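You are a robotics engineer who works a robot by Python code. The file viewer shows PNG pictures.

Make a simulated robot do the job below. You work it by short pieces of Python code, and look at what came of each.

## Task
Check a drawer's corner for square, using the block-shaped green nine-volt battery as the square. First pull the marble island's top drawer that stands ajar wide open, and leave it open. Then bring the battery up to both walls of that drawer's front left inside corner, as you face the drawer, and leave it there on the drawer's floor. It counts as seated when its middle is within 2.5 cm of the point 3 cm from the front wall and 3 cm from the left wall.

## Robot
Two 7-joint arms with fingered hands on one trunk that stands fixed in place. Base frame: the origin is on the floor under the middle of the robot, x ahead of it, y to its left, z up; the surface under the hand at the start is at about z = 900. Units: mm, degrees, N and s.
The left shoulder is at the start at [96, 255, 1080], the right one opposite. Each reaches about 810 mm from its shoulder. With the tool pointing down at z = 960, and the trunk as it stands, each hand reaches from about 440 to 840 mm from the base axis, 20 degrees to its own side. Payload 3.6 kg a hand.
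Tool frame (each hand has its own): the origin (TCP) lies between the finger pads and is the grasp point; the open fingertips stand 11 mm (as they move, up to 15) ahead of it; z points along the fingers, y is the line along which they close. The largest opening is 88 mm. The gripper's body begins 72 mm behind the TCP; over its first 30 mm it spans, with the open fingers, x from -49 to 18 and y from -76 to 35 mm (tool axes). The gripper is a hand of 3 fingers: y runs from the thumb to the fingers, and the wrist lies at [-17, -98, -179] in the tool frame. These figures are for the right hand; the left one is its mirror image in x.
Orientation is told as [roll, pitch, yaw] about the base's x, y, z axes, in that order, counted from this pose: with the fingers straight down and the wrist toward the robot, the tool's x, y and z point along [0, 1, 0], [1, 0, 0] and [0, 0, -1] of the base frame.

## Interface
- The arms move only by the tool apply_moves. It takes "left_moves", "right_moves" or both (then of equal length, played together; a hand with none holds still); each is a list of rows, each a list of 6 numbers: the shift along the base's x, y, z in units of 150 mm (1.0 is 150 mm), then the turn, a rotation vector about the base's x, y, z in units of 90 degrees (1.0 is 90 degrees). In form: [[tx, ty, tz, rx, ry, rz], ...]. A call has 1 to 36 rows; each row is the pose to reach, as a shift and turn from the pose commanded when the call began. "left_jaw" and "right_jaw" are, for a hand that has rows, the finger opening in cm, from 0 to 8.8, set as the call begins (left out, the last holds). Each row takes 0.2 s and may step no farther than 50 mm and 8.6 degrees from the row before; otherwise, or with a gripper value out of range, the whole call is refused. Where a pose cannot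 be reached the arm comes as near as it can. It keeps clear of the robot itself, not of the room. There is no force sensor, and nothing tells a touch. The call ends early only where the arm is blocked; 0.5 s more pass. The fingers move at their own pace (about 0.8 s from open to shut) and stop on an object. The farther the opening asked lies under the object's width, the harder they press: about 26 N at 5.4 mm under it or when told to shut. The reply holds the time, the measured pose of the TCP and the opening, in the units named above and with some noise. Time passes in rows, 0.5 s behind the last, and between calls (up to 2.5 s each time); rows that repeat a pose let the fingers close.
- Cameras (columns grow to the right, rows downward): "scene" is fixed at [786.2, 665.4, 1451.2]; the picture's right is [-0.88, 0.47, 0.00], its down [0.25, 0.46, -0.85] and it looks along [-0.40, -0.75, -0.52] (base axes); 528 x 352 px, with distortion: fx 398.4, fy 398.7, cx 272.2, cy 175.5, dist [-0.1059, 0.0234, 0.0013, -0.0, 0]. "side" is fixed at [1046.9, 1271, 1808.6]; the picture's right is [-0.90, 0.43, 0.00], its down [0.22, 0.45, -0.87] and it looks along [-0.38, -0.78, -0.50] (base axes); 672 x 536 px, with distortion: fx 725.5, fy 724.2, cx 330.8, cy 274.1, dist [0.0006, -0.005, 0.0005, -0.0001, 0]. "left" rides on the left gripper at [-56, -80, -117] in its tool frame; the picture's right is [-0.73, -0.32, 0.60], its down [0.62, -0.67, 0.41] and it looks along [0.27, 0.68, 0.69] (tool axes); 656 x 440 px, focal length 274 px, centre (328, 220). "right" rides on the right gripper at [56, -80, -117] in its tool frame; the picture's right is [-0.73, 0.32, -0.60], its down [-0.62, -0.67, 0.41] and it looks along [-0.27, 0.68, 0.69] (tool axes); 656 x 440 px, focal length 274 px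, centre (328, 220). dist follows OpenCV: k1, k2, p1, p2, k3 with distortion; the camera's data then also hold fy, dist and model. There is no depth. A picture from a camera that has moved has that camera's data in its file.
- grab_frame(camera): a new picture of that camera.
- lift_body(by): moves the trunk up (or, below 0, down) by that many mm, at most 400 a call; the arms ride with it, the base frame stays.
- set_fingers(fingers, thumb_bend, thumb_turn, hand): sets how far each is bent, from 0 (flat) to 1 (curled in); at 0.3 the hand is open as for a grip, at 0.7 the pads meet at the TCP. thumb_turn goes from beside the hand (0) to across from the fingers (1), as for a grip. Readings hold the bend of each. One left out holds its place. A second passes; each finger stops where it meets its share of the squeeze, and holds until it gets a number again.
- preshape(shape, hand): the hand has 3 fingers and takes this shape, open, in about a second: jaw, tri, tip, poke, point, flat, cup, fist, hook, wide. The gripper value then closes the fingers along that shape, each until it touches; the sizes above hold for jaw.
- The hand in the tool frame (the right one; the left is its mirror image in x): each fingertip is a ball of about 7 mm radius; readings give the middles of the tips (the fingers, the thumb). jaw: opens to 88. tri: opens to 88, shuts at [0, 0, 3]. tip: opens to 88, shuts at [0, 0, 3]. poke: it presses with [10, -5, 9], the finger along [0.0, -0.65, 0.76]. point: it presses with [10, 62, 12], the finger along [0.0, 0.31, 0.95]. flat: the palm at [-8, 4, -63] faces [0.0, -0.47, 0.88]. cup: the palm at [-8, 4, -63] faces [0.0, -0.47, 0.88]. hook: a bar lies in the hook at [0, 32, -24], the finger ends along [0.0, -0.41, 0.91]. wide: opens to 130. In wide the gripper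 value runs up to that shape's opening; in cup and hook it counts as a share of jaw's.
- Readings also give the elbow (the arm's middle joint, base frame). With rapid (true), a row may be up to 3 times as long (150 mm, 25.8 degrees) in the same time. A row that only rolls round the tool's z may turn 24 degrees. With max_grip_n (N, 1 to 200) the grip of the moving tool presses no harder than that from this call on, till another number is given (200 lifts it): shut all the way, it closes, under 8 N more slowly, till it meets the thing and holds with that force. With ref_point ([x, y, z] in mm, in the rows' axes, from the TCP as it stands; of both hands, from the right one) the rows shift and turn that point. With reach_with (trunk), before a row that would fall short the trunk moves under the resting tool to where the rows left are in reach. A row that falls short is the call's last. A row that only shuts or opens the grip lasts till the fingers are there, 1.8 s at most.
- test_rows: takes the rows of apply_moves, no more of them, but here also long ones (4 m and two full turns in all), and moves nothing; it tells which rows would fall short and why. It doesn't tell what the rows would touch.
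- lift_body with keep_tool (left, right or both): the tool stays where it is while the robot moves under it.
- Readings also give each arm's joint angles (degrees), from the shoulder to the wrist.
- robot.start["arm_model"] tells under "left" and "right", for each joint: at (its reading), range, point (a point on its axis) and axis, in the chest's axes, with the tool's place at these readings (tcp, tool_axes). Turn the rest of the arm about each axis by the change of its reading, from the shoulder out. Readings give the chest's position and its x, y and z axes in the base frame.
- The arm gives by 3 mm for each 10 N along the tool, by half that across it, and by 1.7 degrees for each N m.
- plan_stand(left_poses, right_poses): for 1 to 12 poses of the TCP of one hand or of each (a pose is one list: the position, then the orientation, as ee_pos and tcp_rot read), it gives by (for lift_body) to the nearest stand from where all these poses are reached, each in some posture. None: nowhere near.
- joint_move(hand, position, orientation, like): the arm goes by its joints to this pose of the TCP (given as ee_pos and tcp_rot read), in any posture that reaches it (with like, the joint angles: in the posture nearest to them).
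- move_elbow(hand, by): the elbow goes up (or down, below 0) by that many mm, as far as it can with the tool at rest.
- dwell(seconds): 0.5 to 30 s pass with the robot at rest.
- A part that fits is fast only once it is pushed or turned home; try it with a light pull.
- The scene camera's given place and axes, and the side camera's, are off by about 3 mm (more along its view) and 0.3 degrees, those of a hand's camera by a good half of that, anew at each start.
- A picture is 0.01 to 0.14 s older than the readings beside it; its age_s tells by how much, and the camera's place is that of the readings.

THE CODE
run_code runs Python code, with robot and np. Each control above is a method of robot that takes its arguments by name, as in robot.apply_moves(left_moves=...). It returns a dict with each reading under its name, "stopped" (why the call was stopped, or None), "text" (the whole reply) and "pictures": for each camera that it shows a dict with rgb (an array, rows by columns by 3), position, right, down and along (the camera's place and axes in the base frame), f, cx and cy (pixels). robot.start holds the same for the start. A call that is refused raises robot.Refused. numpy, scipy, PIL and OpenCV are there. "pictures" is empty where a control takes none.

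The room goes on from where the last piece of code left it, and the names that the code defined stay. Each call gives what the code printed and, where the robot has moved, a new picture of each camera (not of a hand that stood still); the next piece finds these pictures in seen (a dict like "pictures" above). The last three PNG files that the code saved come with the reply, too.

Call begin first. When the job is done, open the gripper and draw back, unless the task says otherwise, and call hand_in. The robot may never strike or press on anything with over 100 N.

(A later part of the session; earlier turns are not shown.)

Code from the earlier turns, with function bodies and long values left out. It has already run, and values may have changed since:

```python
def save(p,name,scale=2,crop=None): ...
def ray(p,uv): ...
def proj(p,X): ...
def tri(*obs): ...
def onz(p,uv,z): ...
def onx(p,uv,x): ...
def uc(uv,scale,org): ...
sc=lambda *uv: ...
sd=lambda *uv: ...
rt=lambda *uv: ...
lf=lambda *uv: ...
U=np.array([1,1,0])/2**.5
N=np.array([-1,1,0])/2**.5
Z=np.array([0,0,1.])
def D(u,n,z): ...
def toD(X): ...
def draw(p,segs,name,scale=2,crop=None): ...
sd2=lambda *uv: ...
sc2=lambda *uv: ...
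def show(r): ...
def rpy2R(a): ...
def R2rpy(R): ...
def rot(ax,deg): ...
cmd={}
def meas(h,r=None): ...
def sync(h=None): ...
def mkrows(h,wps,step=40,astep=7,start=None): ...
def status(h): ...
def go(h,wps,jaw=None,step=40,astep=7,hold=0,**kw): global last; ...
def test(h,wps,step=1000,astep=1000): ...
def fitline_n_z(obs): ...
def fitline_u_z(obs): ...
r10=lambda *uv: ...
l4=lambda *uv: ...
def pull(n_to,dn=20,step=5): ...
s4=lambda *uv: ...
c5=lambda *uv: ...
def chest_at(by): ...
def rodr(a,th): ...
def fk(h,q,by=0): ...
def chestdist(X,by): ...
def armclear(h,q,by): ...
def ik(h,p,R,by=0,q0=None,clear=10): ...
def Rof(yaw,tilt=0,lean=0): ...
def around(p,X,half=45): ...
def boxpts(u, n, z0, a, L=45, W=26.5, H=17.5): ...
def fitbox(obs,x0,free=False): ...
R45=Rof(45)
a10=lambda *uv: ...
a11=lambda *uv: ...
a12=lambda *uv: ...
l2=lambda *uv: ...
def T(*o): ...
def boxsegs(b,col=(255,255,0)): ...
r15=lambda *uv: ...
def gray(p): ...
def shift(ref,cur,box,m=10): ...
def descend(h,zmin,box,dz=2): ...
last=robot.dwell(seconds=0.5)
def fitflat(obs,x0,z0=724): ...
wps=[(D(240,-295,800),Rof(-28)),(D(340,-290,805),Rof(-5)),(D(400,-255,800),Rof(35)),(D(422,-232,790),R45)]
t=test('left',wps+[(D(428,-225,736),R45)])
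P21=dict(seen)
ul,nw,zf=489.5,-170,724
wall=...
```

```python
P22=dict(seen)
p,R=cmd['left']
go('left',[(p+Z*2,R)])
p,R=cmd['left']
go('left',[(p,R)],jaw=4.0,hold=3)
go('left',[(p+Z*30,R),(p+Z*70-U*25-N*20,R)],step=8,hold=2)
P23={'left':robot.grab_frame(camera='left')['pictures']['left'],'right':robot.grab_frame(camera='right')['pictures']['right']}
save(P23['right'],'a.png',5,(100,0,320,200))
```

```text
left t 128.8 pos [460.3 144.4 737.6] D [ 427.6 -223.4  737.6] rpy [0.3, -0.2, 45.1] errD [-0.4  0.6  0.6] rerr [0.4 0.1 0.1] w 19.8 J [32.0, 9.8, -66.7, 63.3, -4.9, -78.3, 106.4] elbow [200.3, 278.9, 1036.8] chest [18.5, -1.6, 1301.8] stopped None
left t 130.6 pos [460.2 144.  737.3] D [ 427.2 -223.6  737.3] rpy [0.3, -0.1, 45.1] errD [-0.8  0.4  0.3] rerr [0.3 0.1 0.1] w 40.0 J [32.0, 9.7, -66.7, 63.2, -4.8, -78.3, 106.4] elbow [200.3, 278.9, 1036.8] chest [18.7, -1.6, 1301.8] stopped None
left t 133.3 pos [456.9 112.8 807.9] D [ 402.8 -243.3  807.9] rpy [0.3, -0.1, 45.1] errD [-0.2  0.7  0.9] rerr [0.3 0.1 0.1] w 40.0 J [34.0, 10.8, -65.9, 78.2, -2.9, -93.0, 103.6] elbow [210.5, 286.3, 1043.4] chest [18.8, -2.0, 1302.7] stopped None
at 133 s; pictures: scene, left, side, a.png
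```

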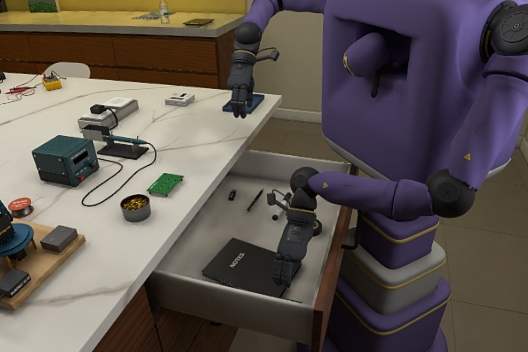

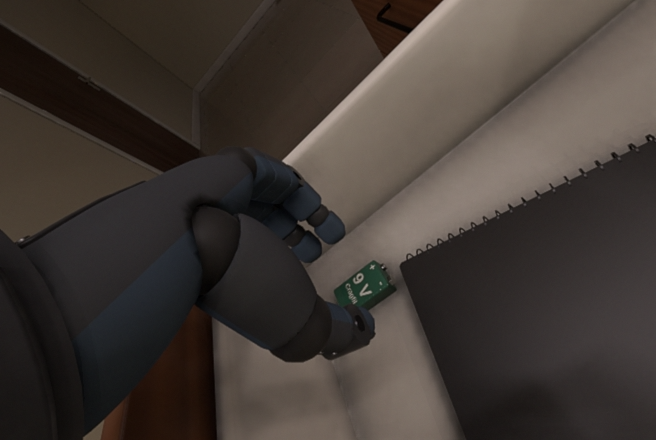

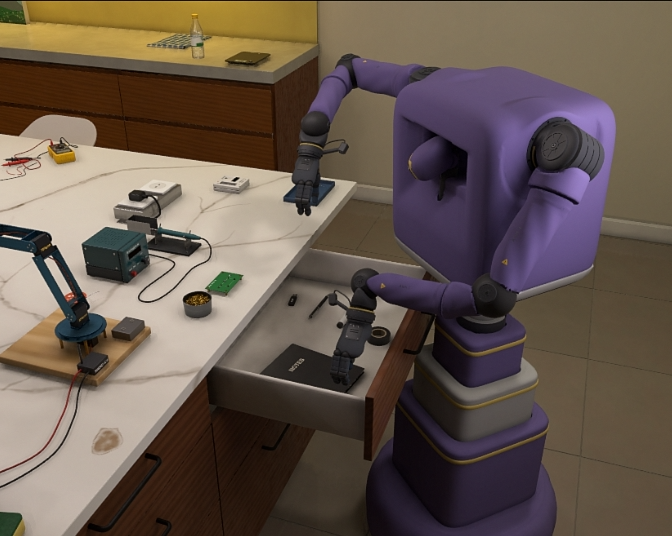

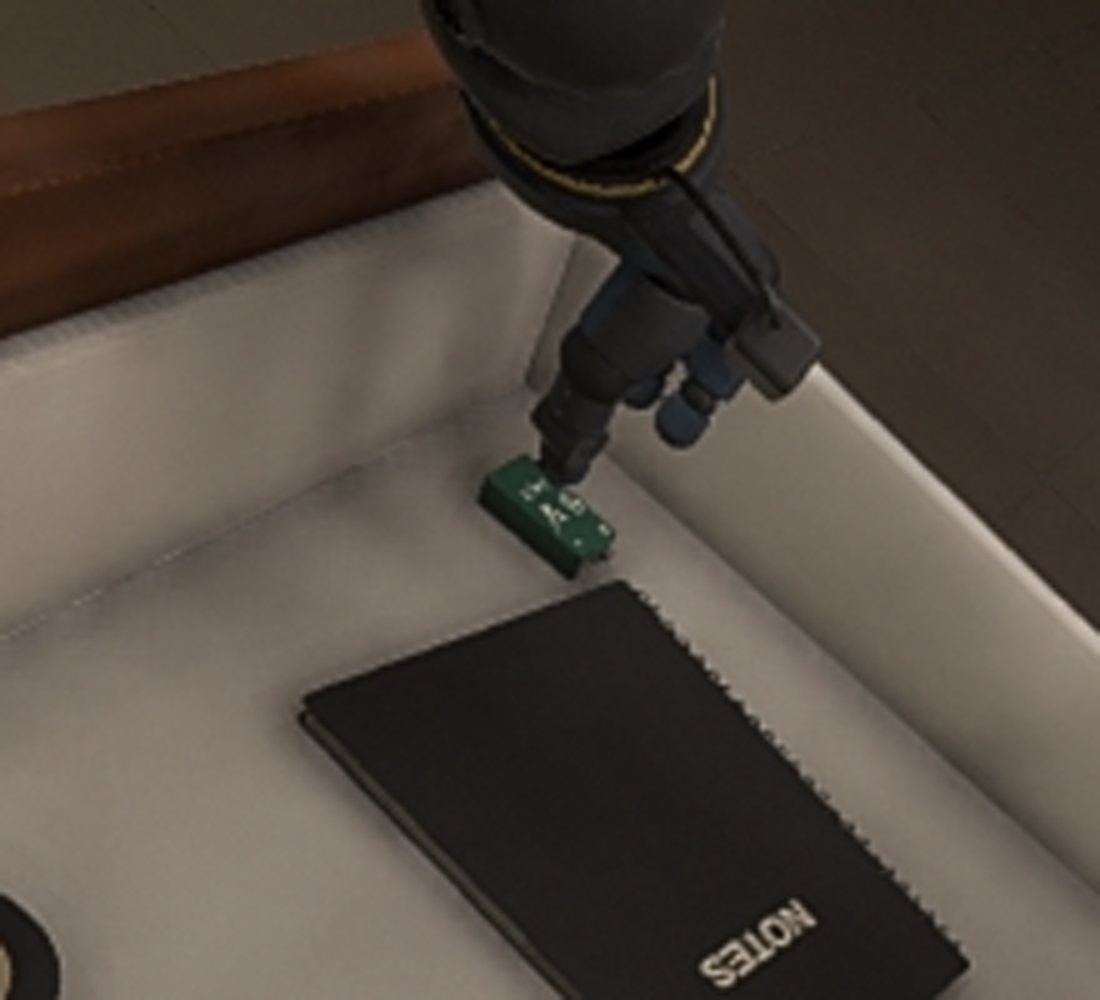

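```python
go('left',[(D(350,-260,860),R45)],step=15,hold=1)
last=robot.set_fingers(fingers=0.2,thumb_bend=0.3,hand='left'); status('left'); print(last['left_fingertips'],last['left_bend'])
P24={k:robot.grab_frame(camera=k)['pictures'][k] for k in('left','right')}
save(P24['left'],'a.png',6,(200,110,400,280))
save(P24['right'],'b.png',4,(100,0,360,220))
```

```text
left t 134.9 pos [431.8  64.  861.6] D [ 350.6 -260.1  861.6] rpy [0.3, -0.1, 45.1] errD [ 0.6 -0.1  1.6] rerr [0.3 0.1 0.1] w 40.0 J [35.2, 6.5, -67.3, 86.7, -3.2, -105.8, 104.1] elbow [217.0, 262.3, 1043.9] chest [18.8, -2.3, 1302.4] stopped None
left t 136.2 pos [431.9  64.4 861.3] D [ 350.9 -259.9  861.3] rpy [0.3, -0.1, 45.1] errD [0.9 0.1 1.3] rerr [0.3 0.1 0.1] w 92.8 J [35.2, 6.6, -67.2, 86.6, -3.2, -105.8, 104.1] elbow [212.2, 265.9, 1046.5] chest [18.8, -2.1, 1302.4] stopped None
[[-10.7, 56.0, 1.5], [10.3, 56.0, 1.0], [3.6, -51.6, 0.6]] [0.27, 0.34, 0.99]
at 136 s; pictures: scene, left, side, a.png, b.png
```

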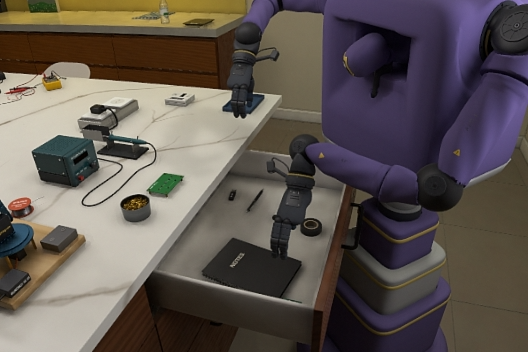

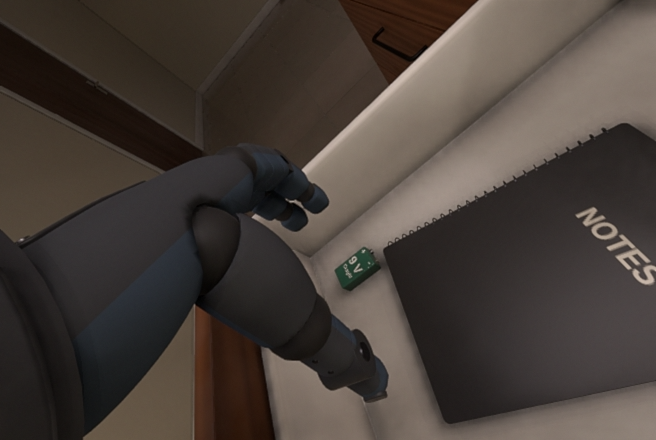

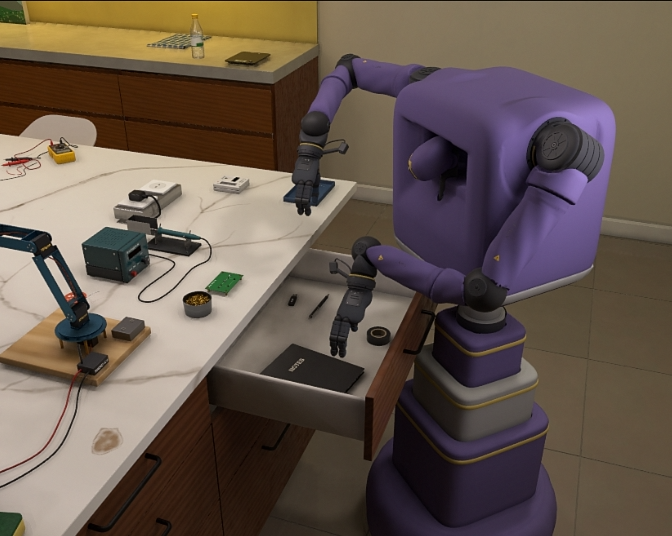

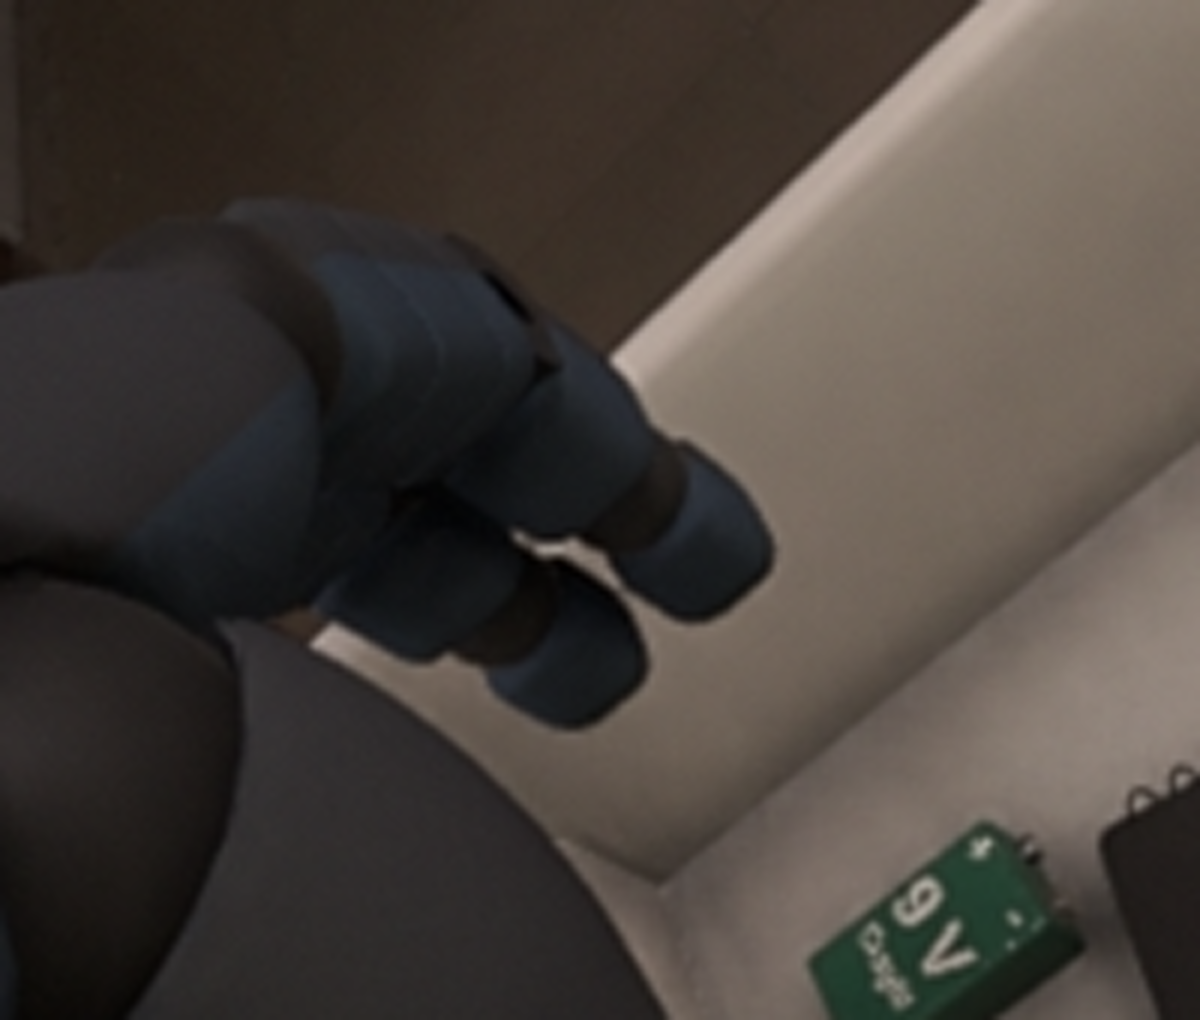

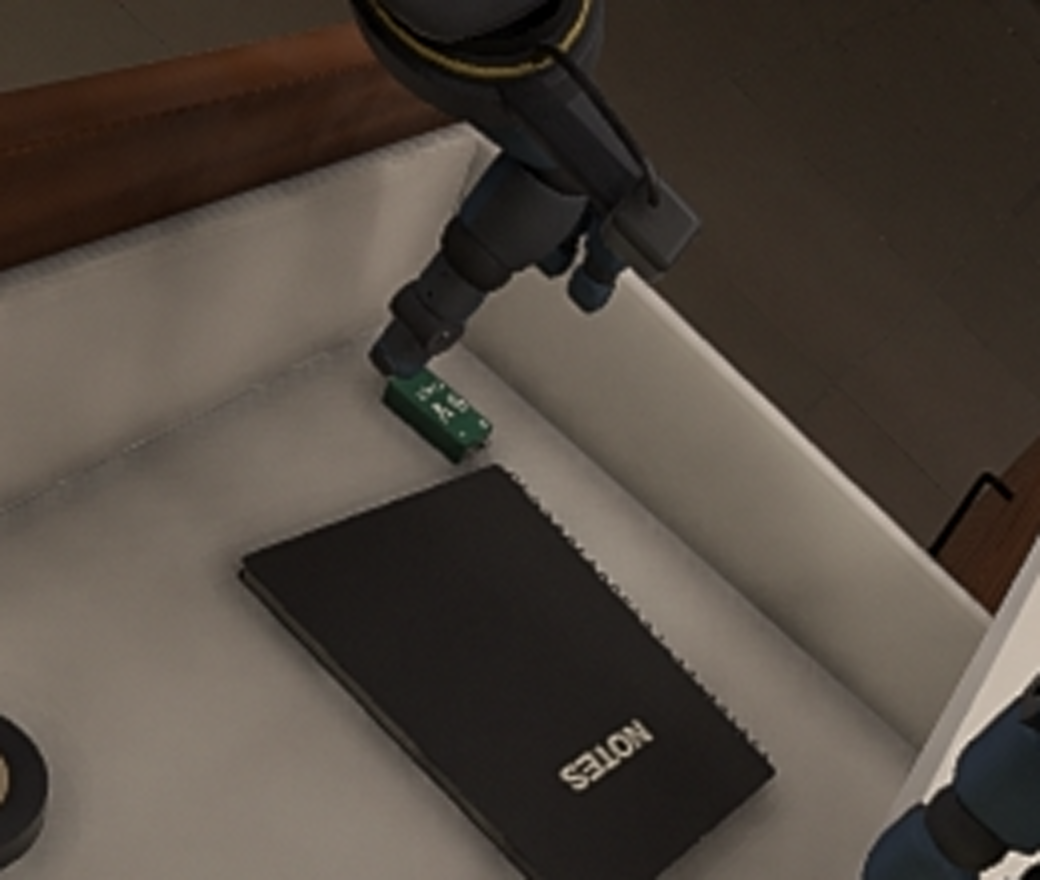

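```python
last=robot.dwell(seconds=1.0); status('left'); print(last['left_fingertips'],last['left_bend'])
P25={k:robot.grab_frame(camera=k)['pictures'][k] for k in('left','right')}
p,R=meas('left')
tips=np.array(last['left_fingertips'])
segs=[([p+R@t],(255,0,0)) for t in tips]
for y in (40,50,60,70,80): segs.append(([p+R@[-10,y,z] for z in (-70,10)],(0,255,255)))
for z in (-60,-40,-20,0): segs.append(([p+R@[-10,y,z] for y in (40,80)],(255,255,0)))
draw(P25['left'],segs,'a.png',6,(200,110,400,280))
c25=(290,225,400,305)
save(P25['left'],'b.png',10,c25)
```

```text
left t 137.2 pos [431.9  64.4 861.4] D [ 350.9 -259.9  861.4] rpy [0.3, -0.1, 45.1] errD [0.9 0.1 1.4] rerr [0.3 0.1 0.1] w 101.9 J [35.2, 6.6, -67.2, 86.6, -3.2, -105.8, 104.1] elbow [212.2, 265.9, 1046.5] chest [18.8, -2.1, 1302.4] stopped None
[[-10.1, 65.4, -1.2], [10.0, 64.6, -0.7], [3.6, -51.6, 0.6]] [0.2, 0.35, 1.0]
at 137 s; pictures: scene, left, side, a.png, b.png
```

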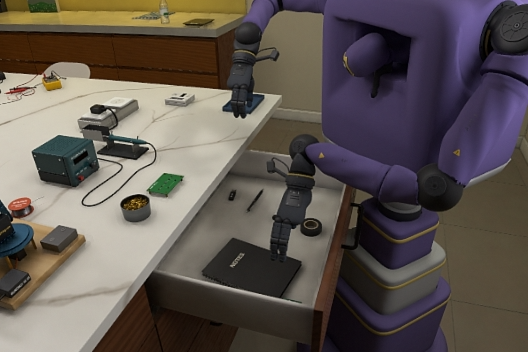

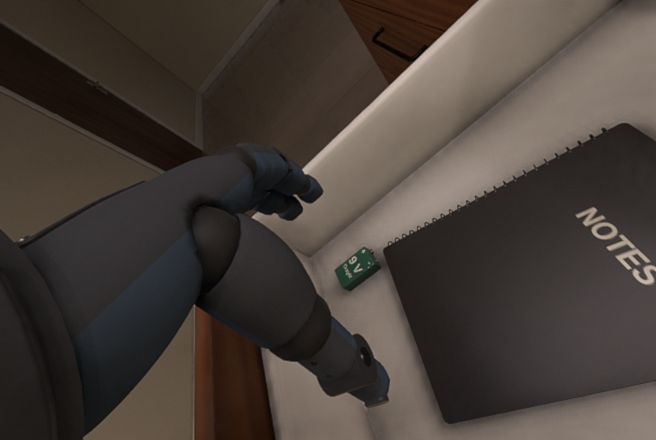

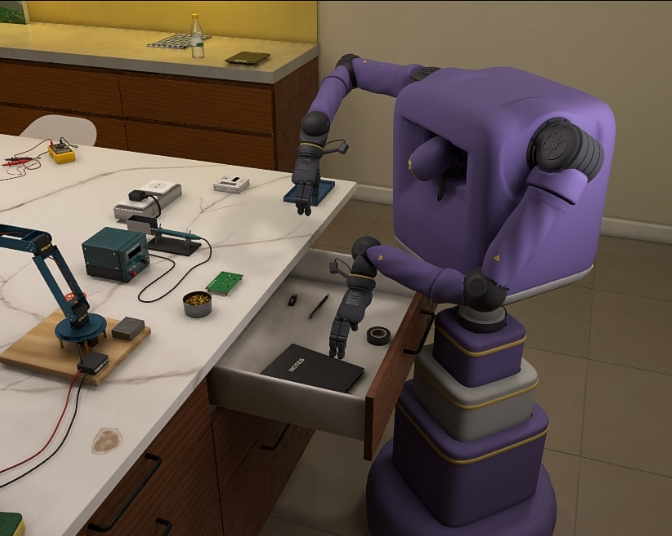

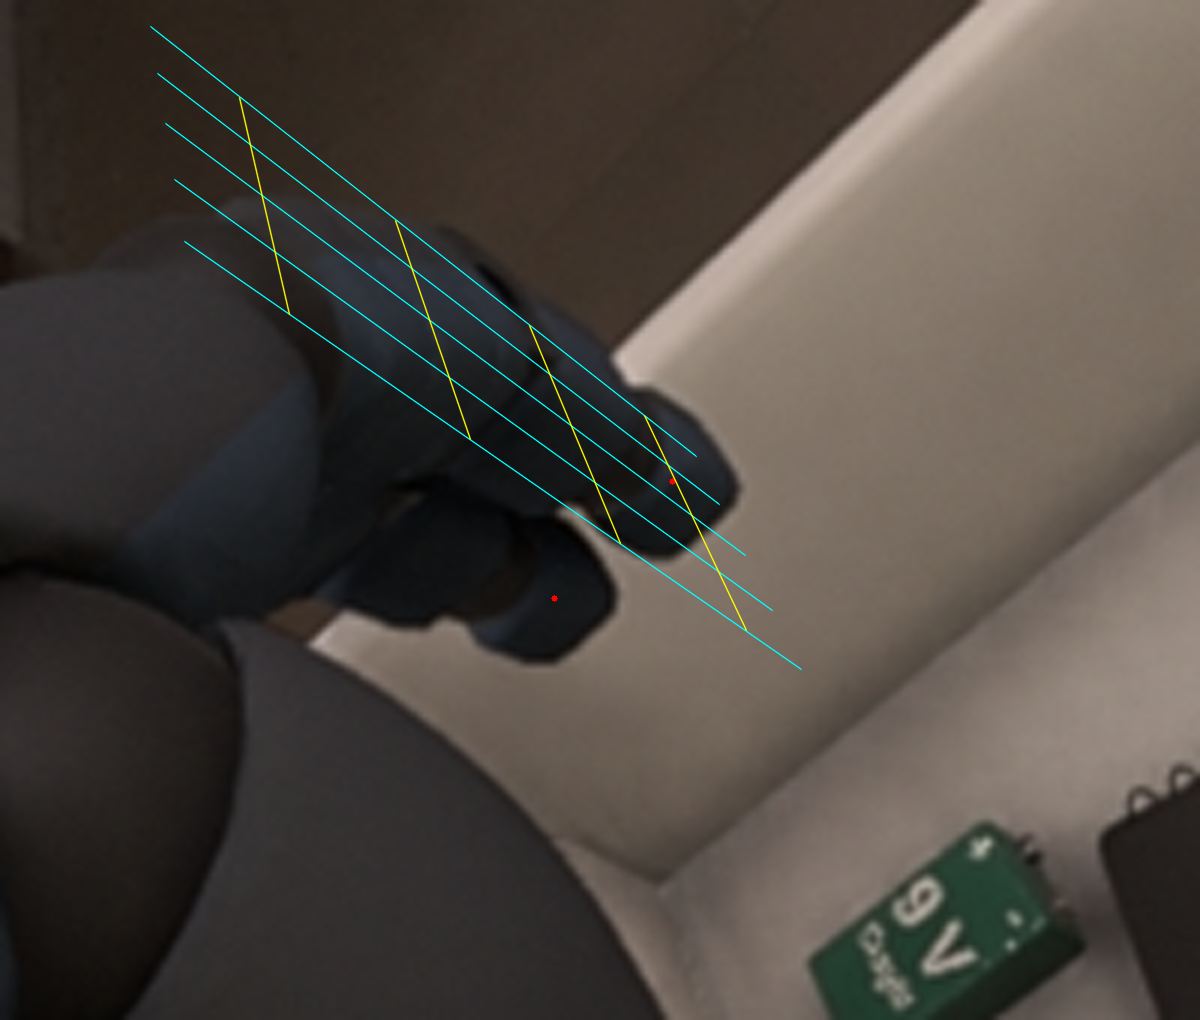

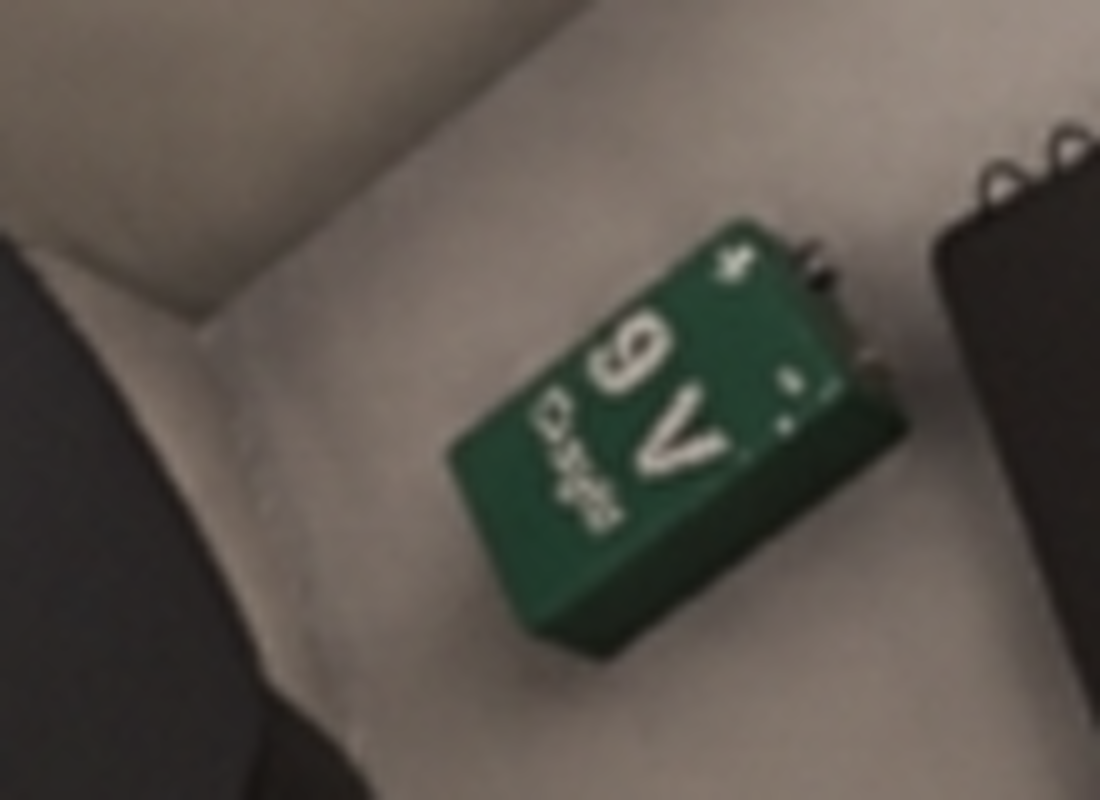

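```python
o25=[(P25['left'],k,uc(uv,10,c25[:2])) for k,uv in dict(A=(443,455),B=(742,212),C=(858,385),D=(530,632),c=(912,432),d=(603,665)).items()]
print('battery',fitflat(o25,(426,-223,0)),'corner',toD(onz(P25['left'],uc((197,325),10,c25[:2]),724)),'nb',toD(onz(P25['left'],uc((930,245),10,c25[:2]),735)))
last=robot.set_fingers(fingers=0.1,hand='left'); last=robot.dwell(seconds=1.5); print(last['left_fingertips'],last['left_bend'])
tipm=np.mean(last['left_fingertips'][:2],axis=0); print(tipm)
def pushpose(u,n,z,tilt,lean,yaw=45):
    R=Rof(yaw,tilt,lean); return D(u,n,z)-R@tipm,R
for a in [(398,-229,800,-35,4),(398,-229,736,-35,4),(398,-229,736,-40,4),(425,-212,736,-35,10),(458,-199,736,-35,15),(458,-199,736,-30,15)]:
    p,R=pushpose(*a); print(a,'tcp',toD(p),'wrist',toD(p+R@[17,-98,-179]),ik('left',p,R,0))
```

```text
battery (array([ 426.6, -225.6,    1. ]), np.float64(0.65)) corner [ 490.2 -169.3  724. ] nb [ 425.1 -261.6  735. ]
[[-10.2, 78.6, -8.2], [10.1, 78.3, -8.7], [3.6, -51.6, 0.6]] [0.1, 0.26, 1.0]
[-0.  78.4 -8.4]
(398, -229, 800, -35, 4) tcp [ 328.9 -231.6  838. ] wrist [ 351.3 -228.8 1041.5] (array([ 47.,  18., -75.,  83.,  47., -88., 107.]), 0.0, 34.0)
(398, -229, 736, -35, 4) tcp [ 328.9 -231.6  774. ] wrist [ 351.3 -228.8  977.5] (array([ 44.,  14., -77.,  70.,  44., -79., 102.]), 0.0, 25.0)
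(398, -229, 736, -40, 4) tcp [ 332.5 -232.   779.9] wrist [ 372.5 -229.   980.7] (array([ 46.,  15., -77.,  69.,  52., -77.,  99.]), 0.0, 27.0)
(425, -212, 736, -35, 10) tcp [ 355.9 -218.6  773.5] wrist [ 378.3 -237.   976.2] (array([ 47.,  13., -78.,  64.,  49., -82.,  98.]), 0.0, 23.0)
(458, -199, 736, -35, 15) tcp [ 388.9 -208.8  772.8] wrist [ 411.3 -244.9  973.1] (array([ 50.,  12., -80.,  56.,  53., -83.,  92.]), 0.0, 20.0)
(458, -199, 736, -30, 15) tcp [ 385.8 -207.2  766.8] wrist [ 390.5 -243.6  968.3] (array([ 50.,  12., -84.,  58.,  49., -83.,  97.]), 0.0, 20.0)
at 140 s; pictures: scene, left, side
```

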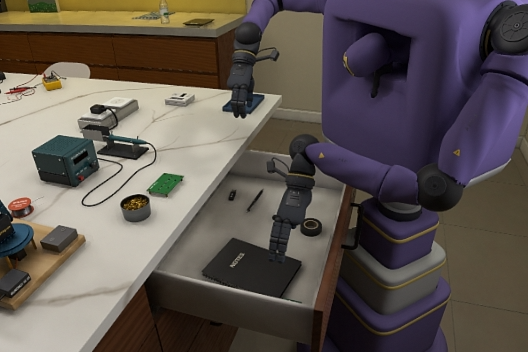

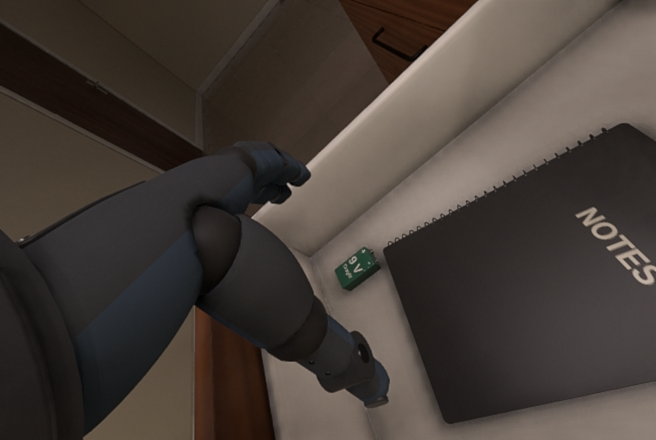

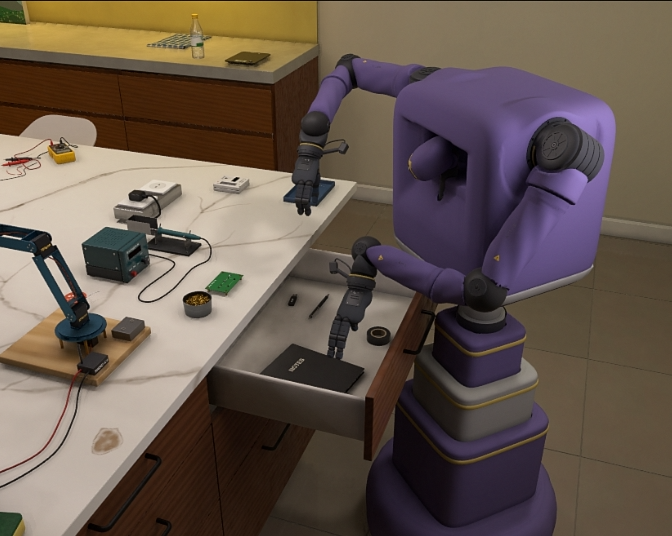

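```python
sync('left')
wps=[pushpose(400,-240,830,-33,3),pushpose(398,-229,765,-33,3)]
t=test('left',wps+[pushpose(398,-229,735,-33,3),pushpose(425,-214,735,-33,9),pushpose(460,-198,736,-33,15)])
def tipsD():
    p,R=meas('left'); return [toD(p+R@t) for t in last['left_fingertips']]
if 'every row' in t['text']: go('left',wps,step=12,astep=4,hold=2)
print(tipsD(),last['left_bend'])
Pr=robot.grab_frame(camera='right')['pictures']['right']; save(Pr,'a.png',5,(100,0,320,200))
```

```text
every row is in reach
left fingertips at the last pose, as now bent (base frame): [[470.0, 177.0, 733.0], [457.0, 191.0, 738.0], [393.0, 95.0, 797.0]]
left t 143.1 pos [395.4  66.2 800.9] D [ 326.4 -232.8  800.9] rpy [3.3, 33.1, 46.9] errD [-1.2 -2.   0.3] rerr [-0.3 -0.1  0.1] w 115.6 J [32.4, 12.2, -57.4, 79.7, 27.7, -90.8, 95.6] elbow [206.0, 299.1, 1040.7] chest [18.8, -1.9, 1302.8] stopped None
[array([ 396.7, -241.1,  764.3]), array([ 396.7, -220.9,  765.9]), array([ 282.9, -230.6,  828.8])] [0.1, 0.26, 1.0]
at 143 s; pictures: scene, left, side, a.png
```

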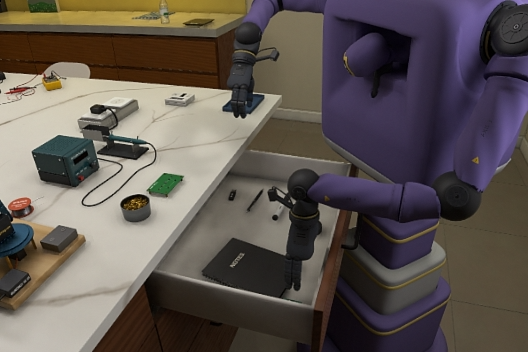

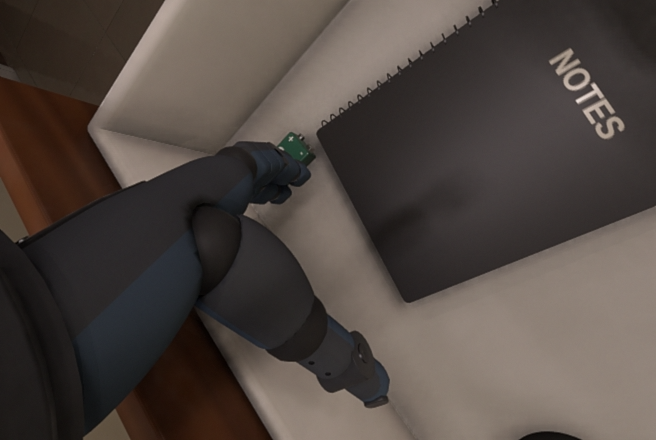

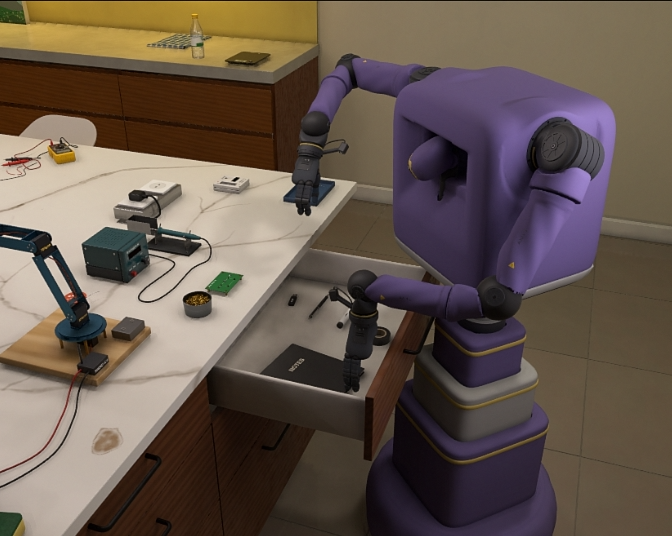

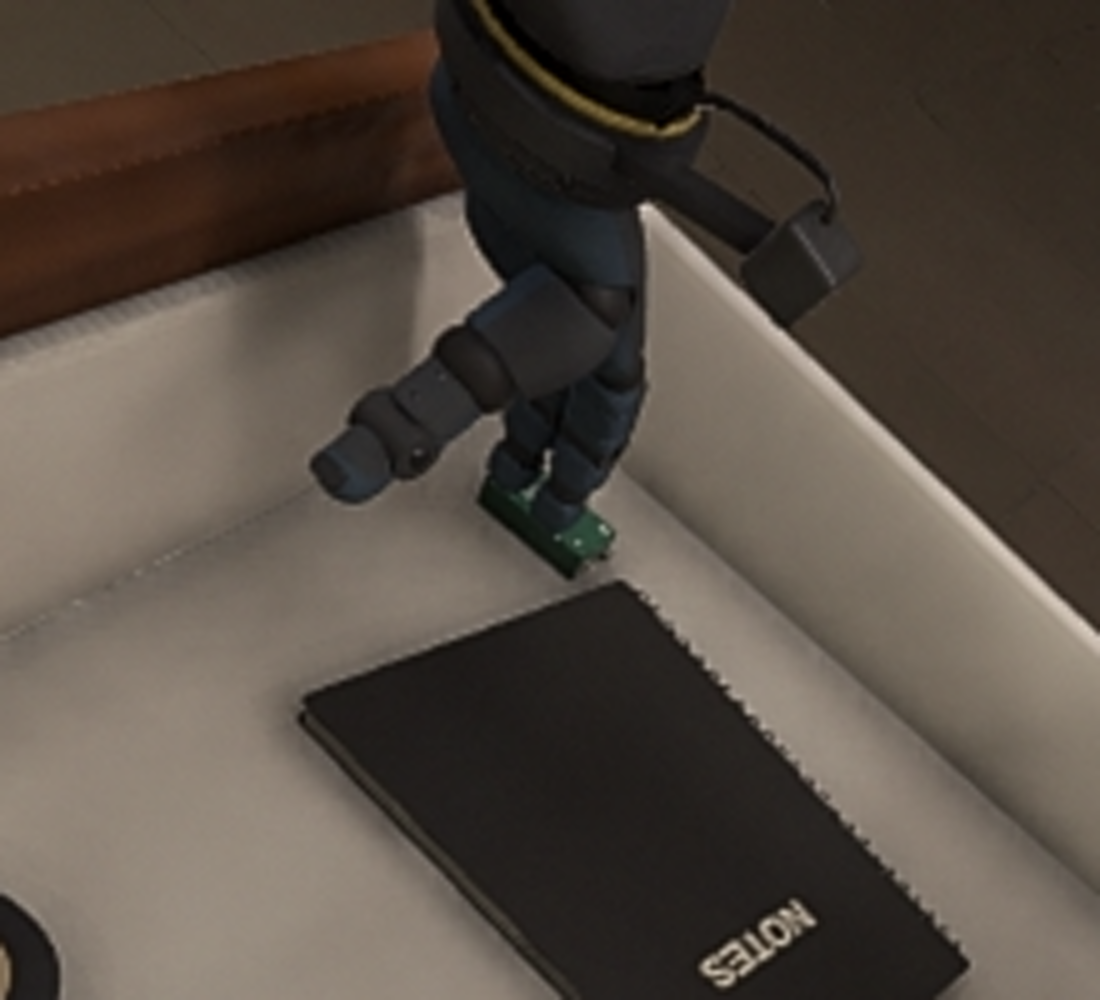

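```python
def look(name):
    Pr=robot.grab_frame(camera='right')['pictures']['right']; save(Pr,name,9,(160,50,260,140)); return Pr
go('left',[pushpose(398,-229,735.5,-33,3)],step=6,hold=2); print(tipsD()); look('a.png')
go('left',[pushpose(405,-229,735.5,-33,3),pushpose(430,-211,735.5,-33,10)],step=3,hold=2); print(tipsD(),last['left_bend']); look('b.png')
```

```text
left t 144.6 pos [394.   67.8 771.8] D [ 326.5 -230.7  771.8] rpy [3.3, 33.1, 46.8] errD [-1.1  0.2  0.7] rerr [-0.3 -0.1  0. ] w 115.6 J [31.6, 10.6, -58.0, 73.5, 26.4, -85.6, 94.2] elbow [202.1, 287.0, 1039.9] chest [18.8, -1.9, 1302.8] stopped None
[array([ 396.8, -239.1,  735.2]), array([ 396.9, -218.9,  736.8]), array([ 283. , -228.4,  799.7])]
left t 147.7 pos [407.4 100.  770.9] D [ 358.8 -217.4  770.9] rpy [11.8, 32.9, 51.5] errD [-0.8 -0.2  0.3] rerr [-0.4  0.2  0.1] w 115.6 J [35.4, 9.8, -57.1, 66.0, 29.1, -89.5, 89.2] elbow [216.9, 281.7, 1049.0] chest [19.0, -1.9, 1302.8] stopped None
[array([ 428.9, -221.1,  733.2]), array([ 428.9, -201.2,  737.3]), array([ 315.4, -218.6,  799.1])] [0.1, 0.26, 1.0]
at 148 s; pictures: scene, left, side, a.png, b.png
```

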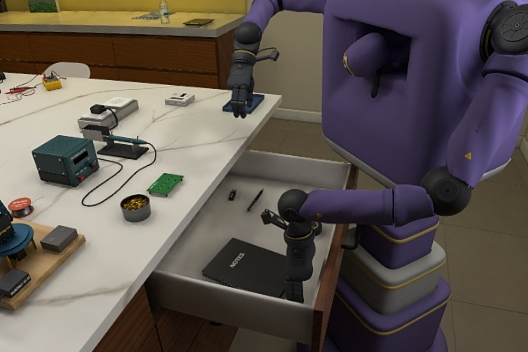

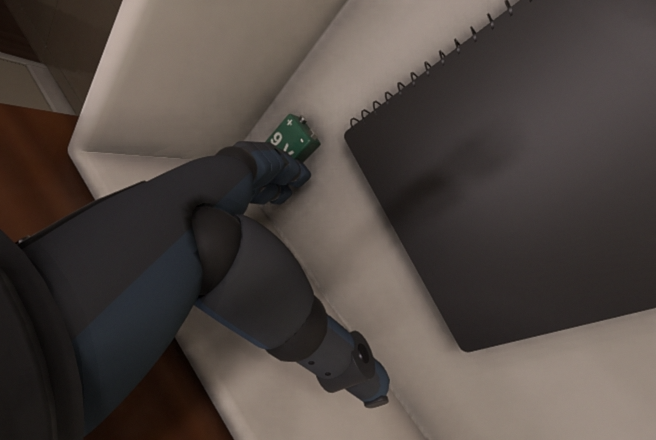

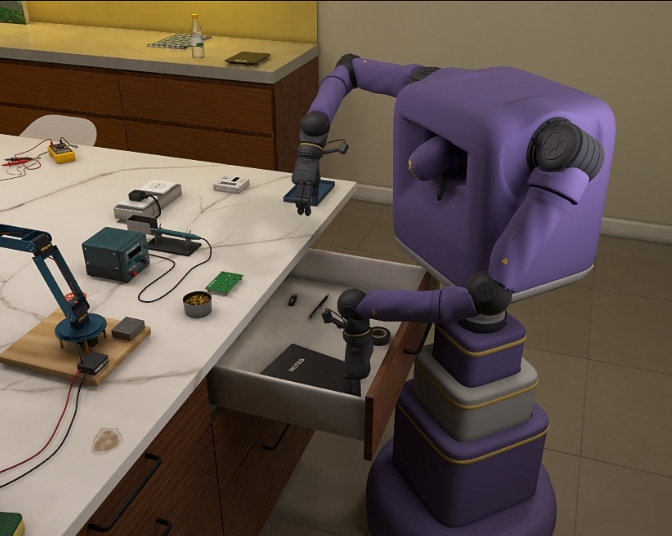

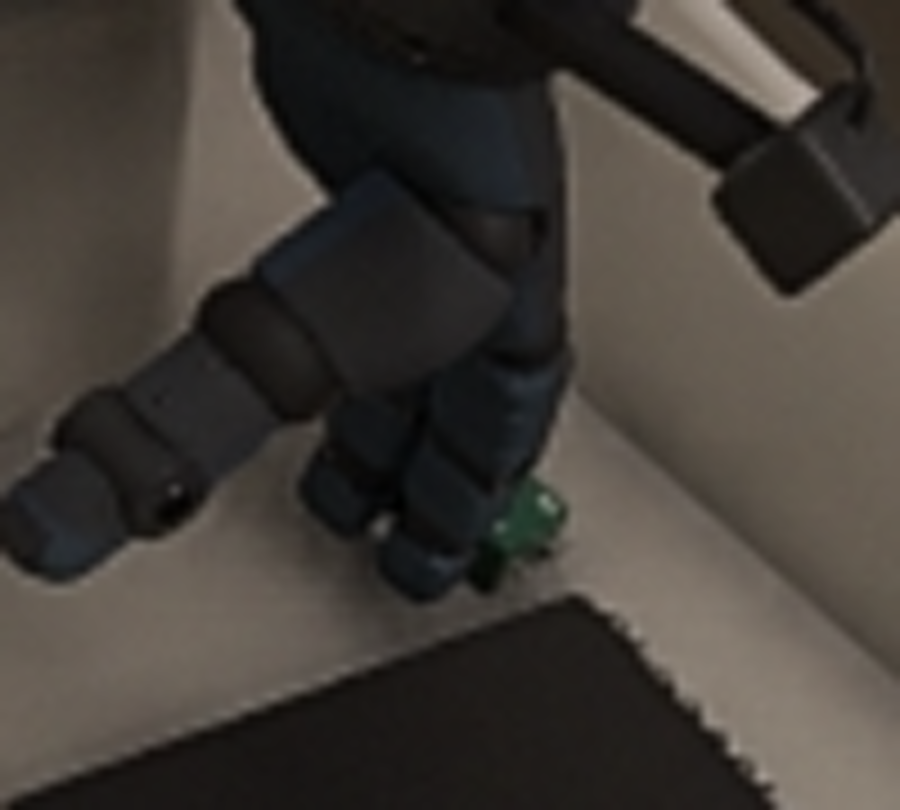

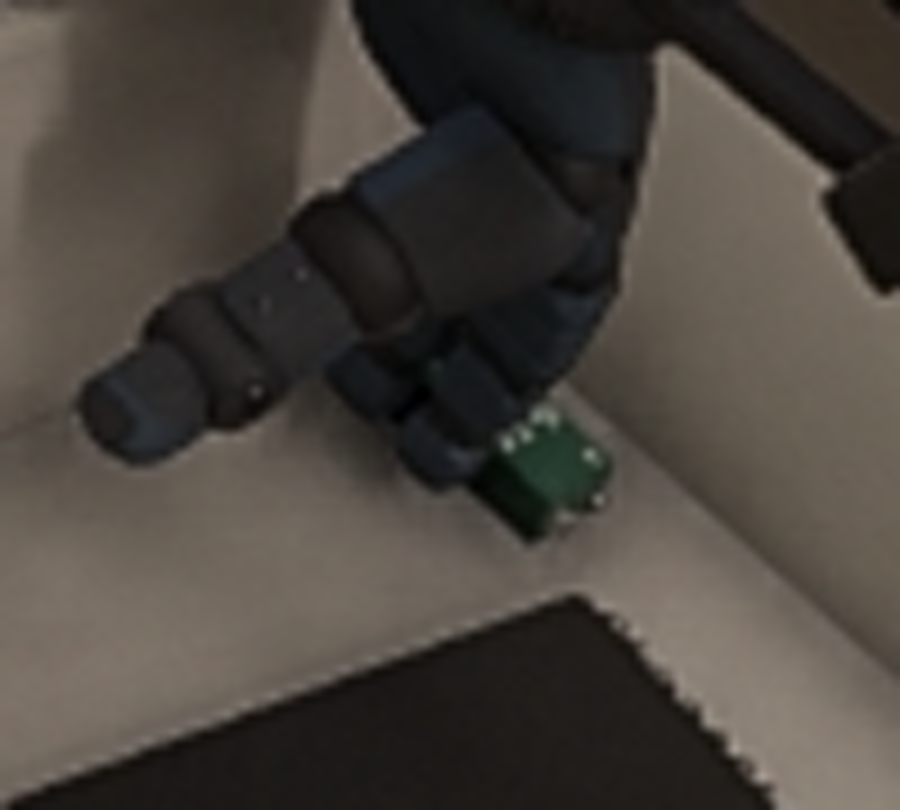

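```python
P26=dict(seen); c26=(240,90,340,190)
b=boxpts(449,-221,724,0,44.8,25.4,16.5)
draw(P26['left'],boxsegs(b)+wall,'a.png',10,c26)
save(P26['left'],'b.png',10,c26)
```

```text
at 148 s; pictures: a.png, b.png
```

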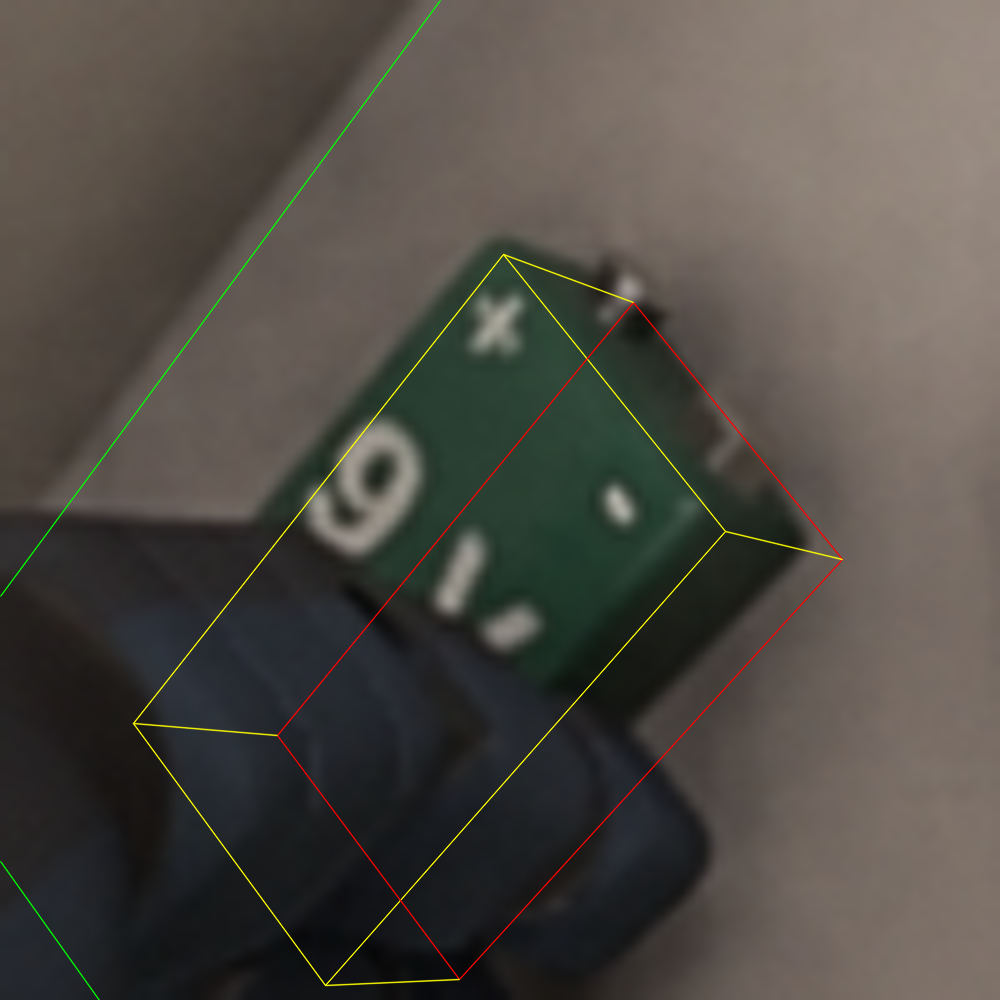

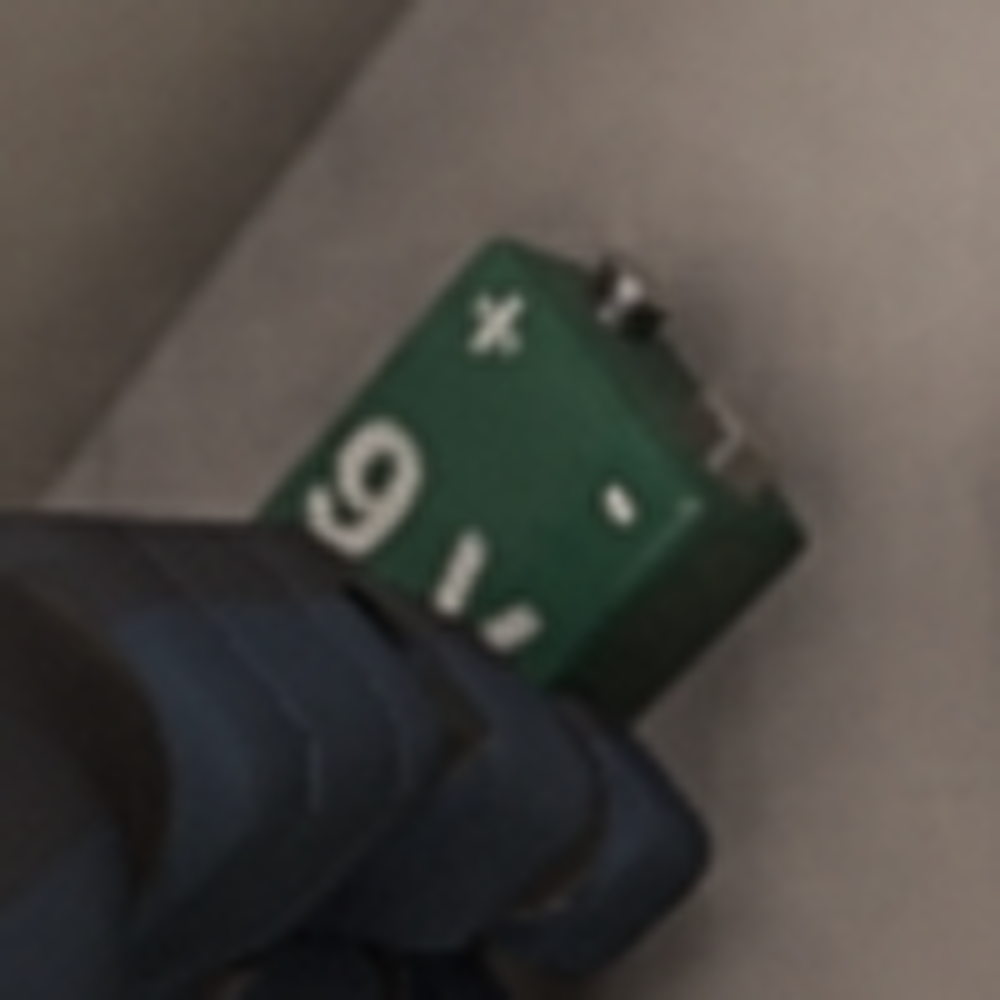

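```python
o26=[(P26['left'],k,uc(uv,10,c26[:2])) for k,uv in dict(B=(500,230),C=(710,505),c=(812,542)).items()]
print(fitflat(o26,(451,-220,0)))
for a in [(453,-270,735.5,-33,0),(453,-270,735.5,-33,-3),(453,-270,735.5,-38,0),(453,-234,735.5,-33,0)]:
    p,R=pushpose(*a); print(a,ik('left',p,R,0))
wps=[pushpose(423,-213,737,-33,10),pushpose(423,-218,768,-33,8),pushpose(453,-270,768,-33,-1)]
t=test('left',wps+[pushpose(453,-270,735,-33,-1),pushpose(453,-232,735,-33,1)])
if 'every row' in t['text']: go('left',wps,step=7,astep=3,hold=2); print(tipsD())
P27={'left':robot.grab_frame(camera='left')['pictures']['left']}
c27=around(P27['left'],D(455,-215,730),60); print(c27); save(P27['left'],'a.png',8,c27)
```

```text
(array([ 451.8, -221.3,   -2.1]), np.float64(0.67))
(453, -270, 735.5, -33, 0) (array([ 47.,  10., -73.,  56.,  44., -71.,  93.]), 0.0, 15.0)
(453, -270, 735.5, -33, -3) (array([ 45.,  12., -71.,  60.,  42., -70.,  93.]), 0.0, 20.0)
(453, -270, 735.5, -38, 0) (array([ 49.,  10., -73.,  53.,  51., -71.,  88.]), 0.0, 16.0)
(453, -234, 735.5, -33, 0) (array([ 44.,  17., -73.,  67.,  43., -73.,  96.]), 0.0, 31.0)
every row is in reach
left fingertips at the last pose, as now bent (base frame): [[490.0, 148.0, 734.0], [476.0, 162.0, 734.0], [401.0, 77.0, 797.0]]
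left t 151.2 pos [462.3  78.4 803.8] D [ 382.3 -271.5  803.8] rpy [-1.2, 33.4, 44.2] errD [-0.3 -2.1  0.2] rerr [-0.3  0.3 -0.1] w 115.6 J [38.6, 9.8, -54.3, 66.4, 30.5, -82.7, 87.4] elbow [234.7, 284.2, 1061.5] chest [19.3, -1.7, 1303.3] stopped None
[array([ 452.4, -282.5,  767.6]), array([ 452.5, -262.2,  767.8]), array([ 338.9, -267.3,  831.6])]
(np.int64(205), np.int64(166), np.int64(325), np.int64(286))
at 151 s; pictures: scene, left, side, a.png
```

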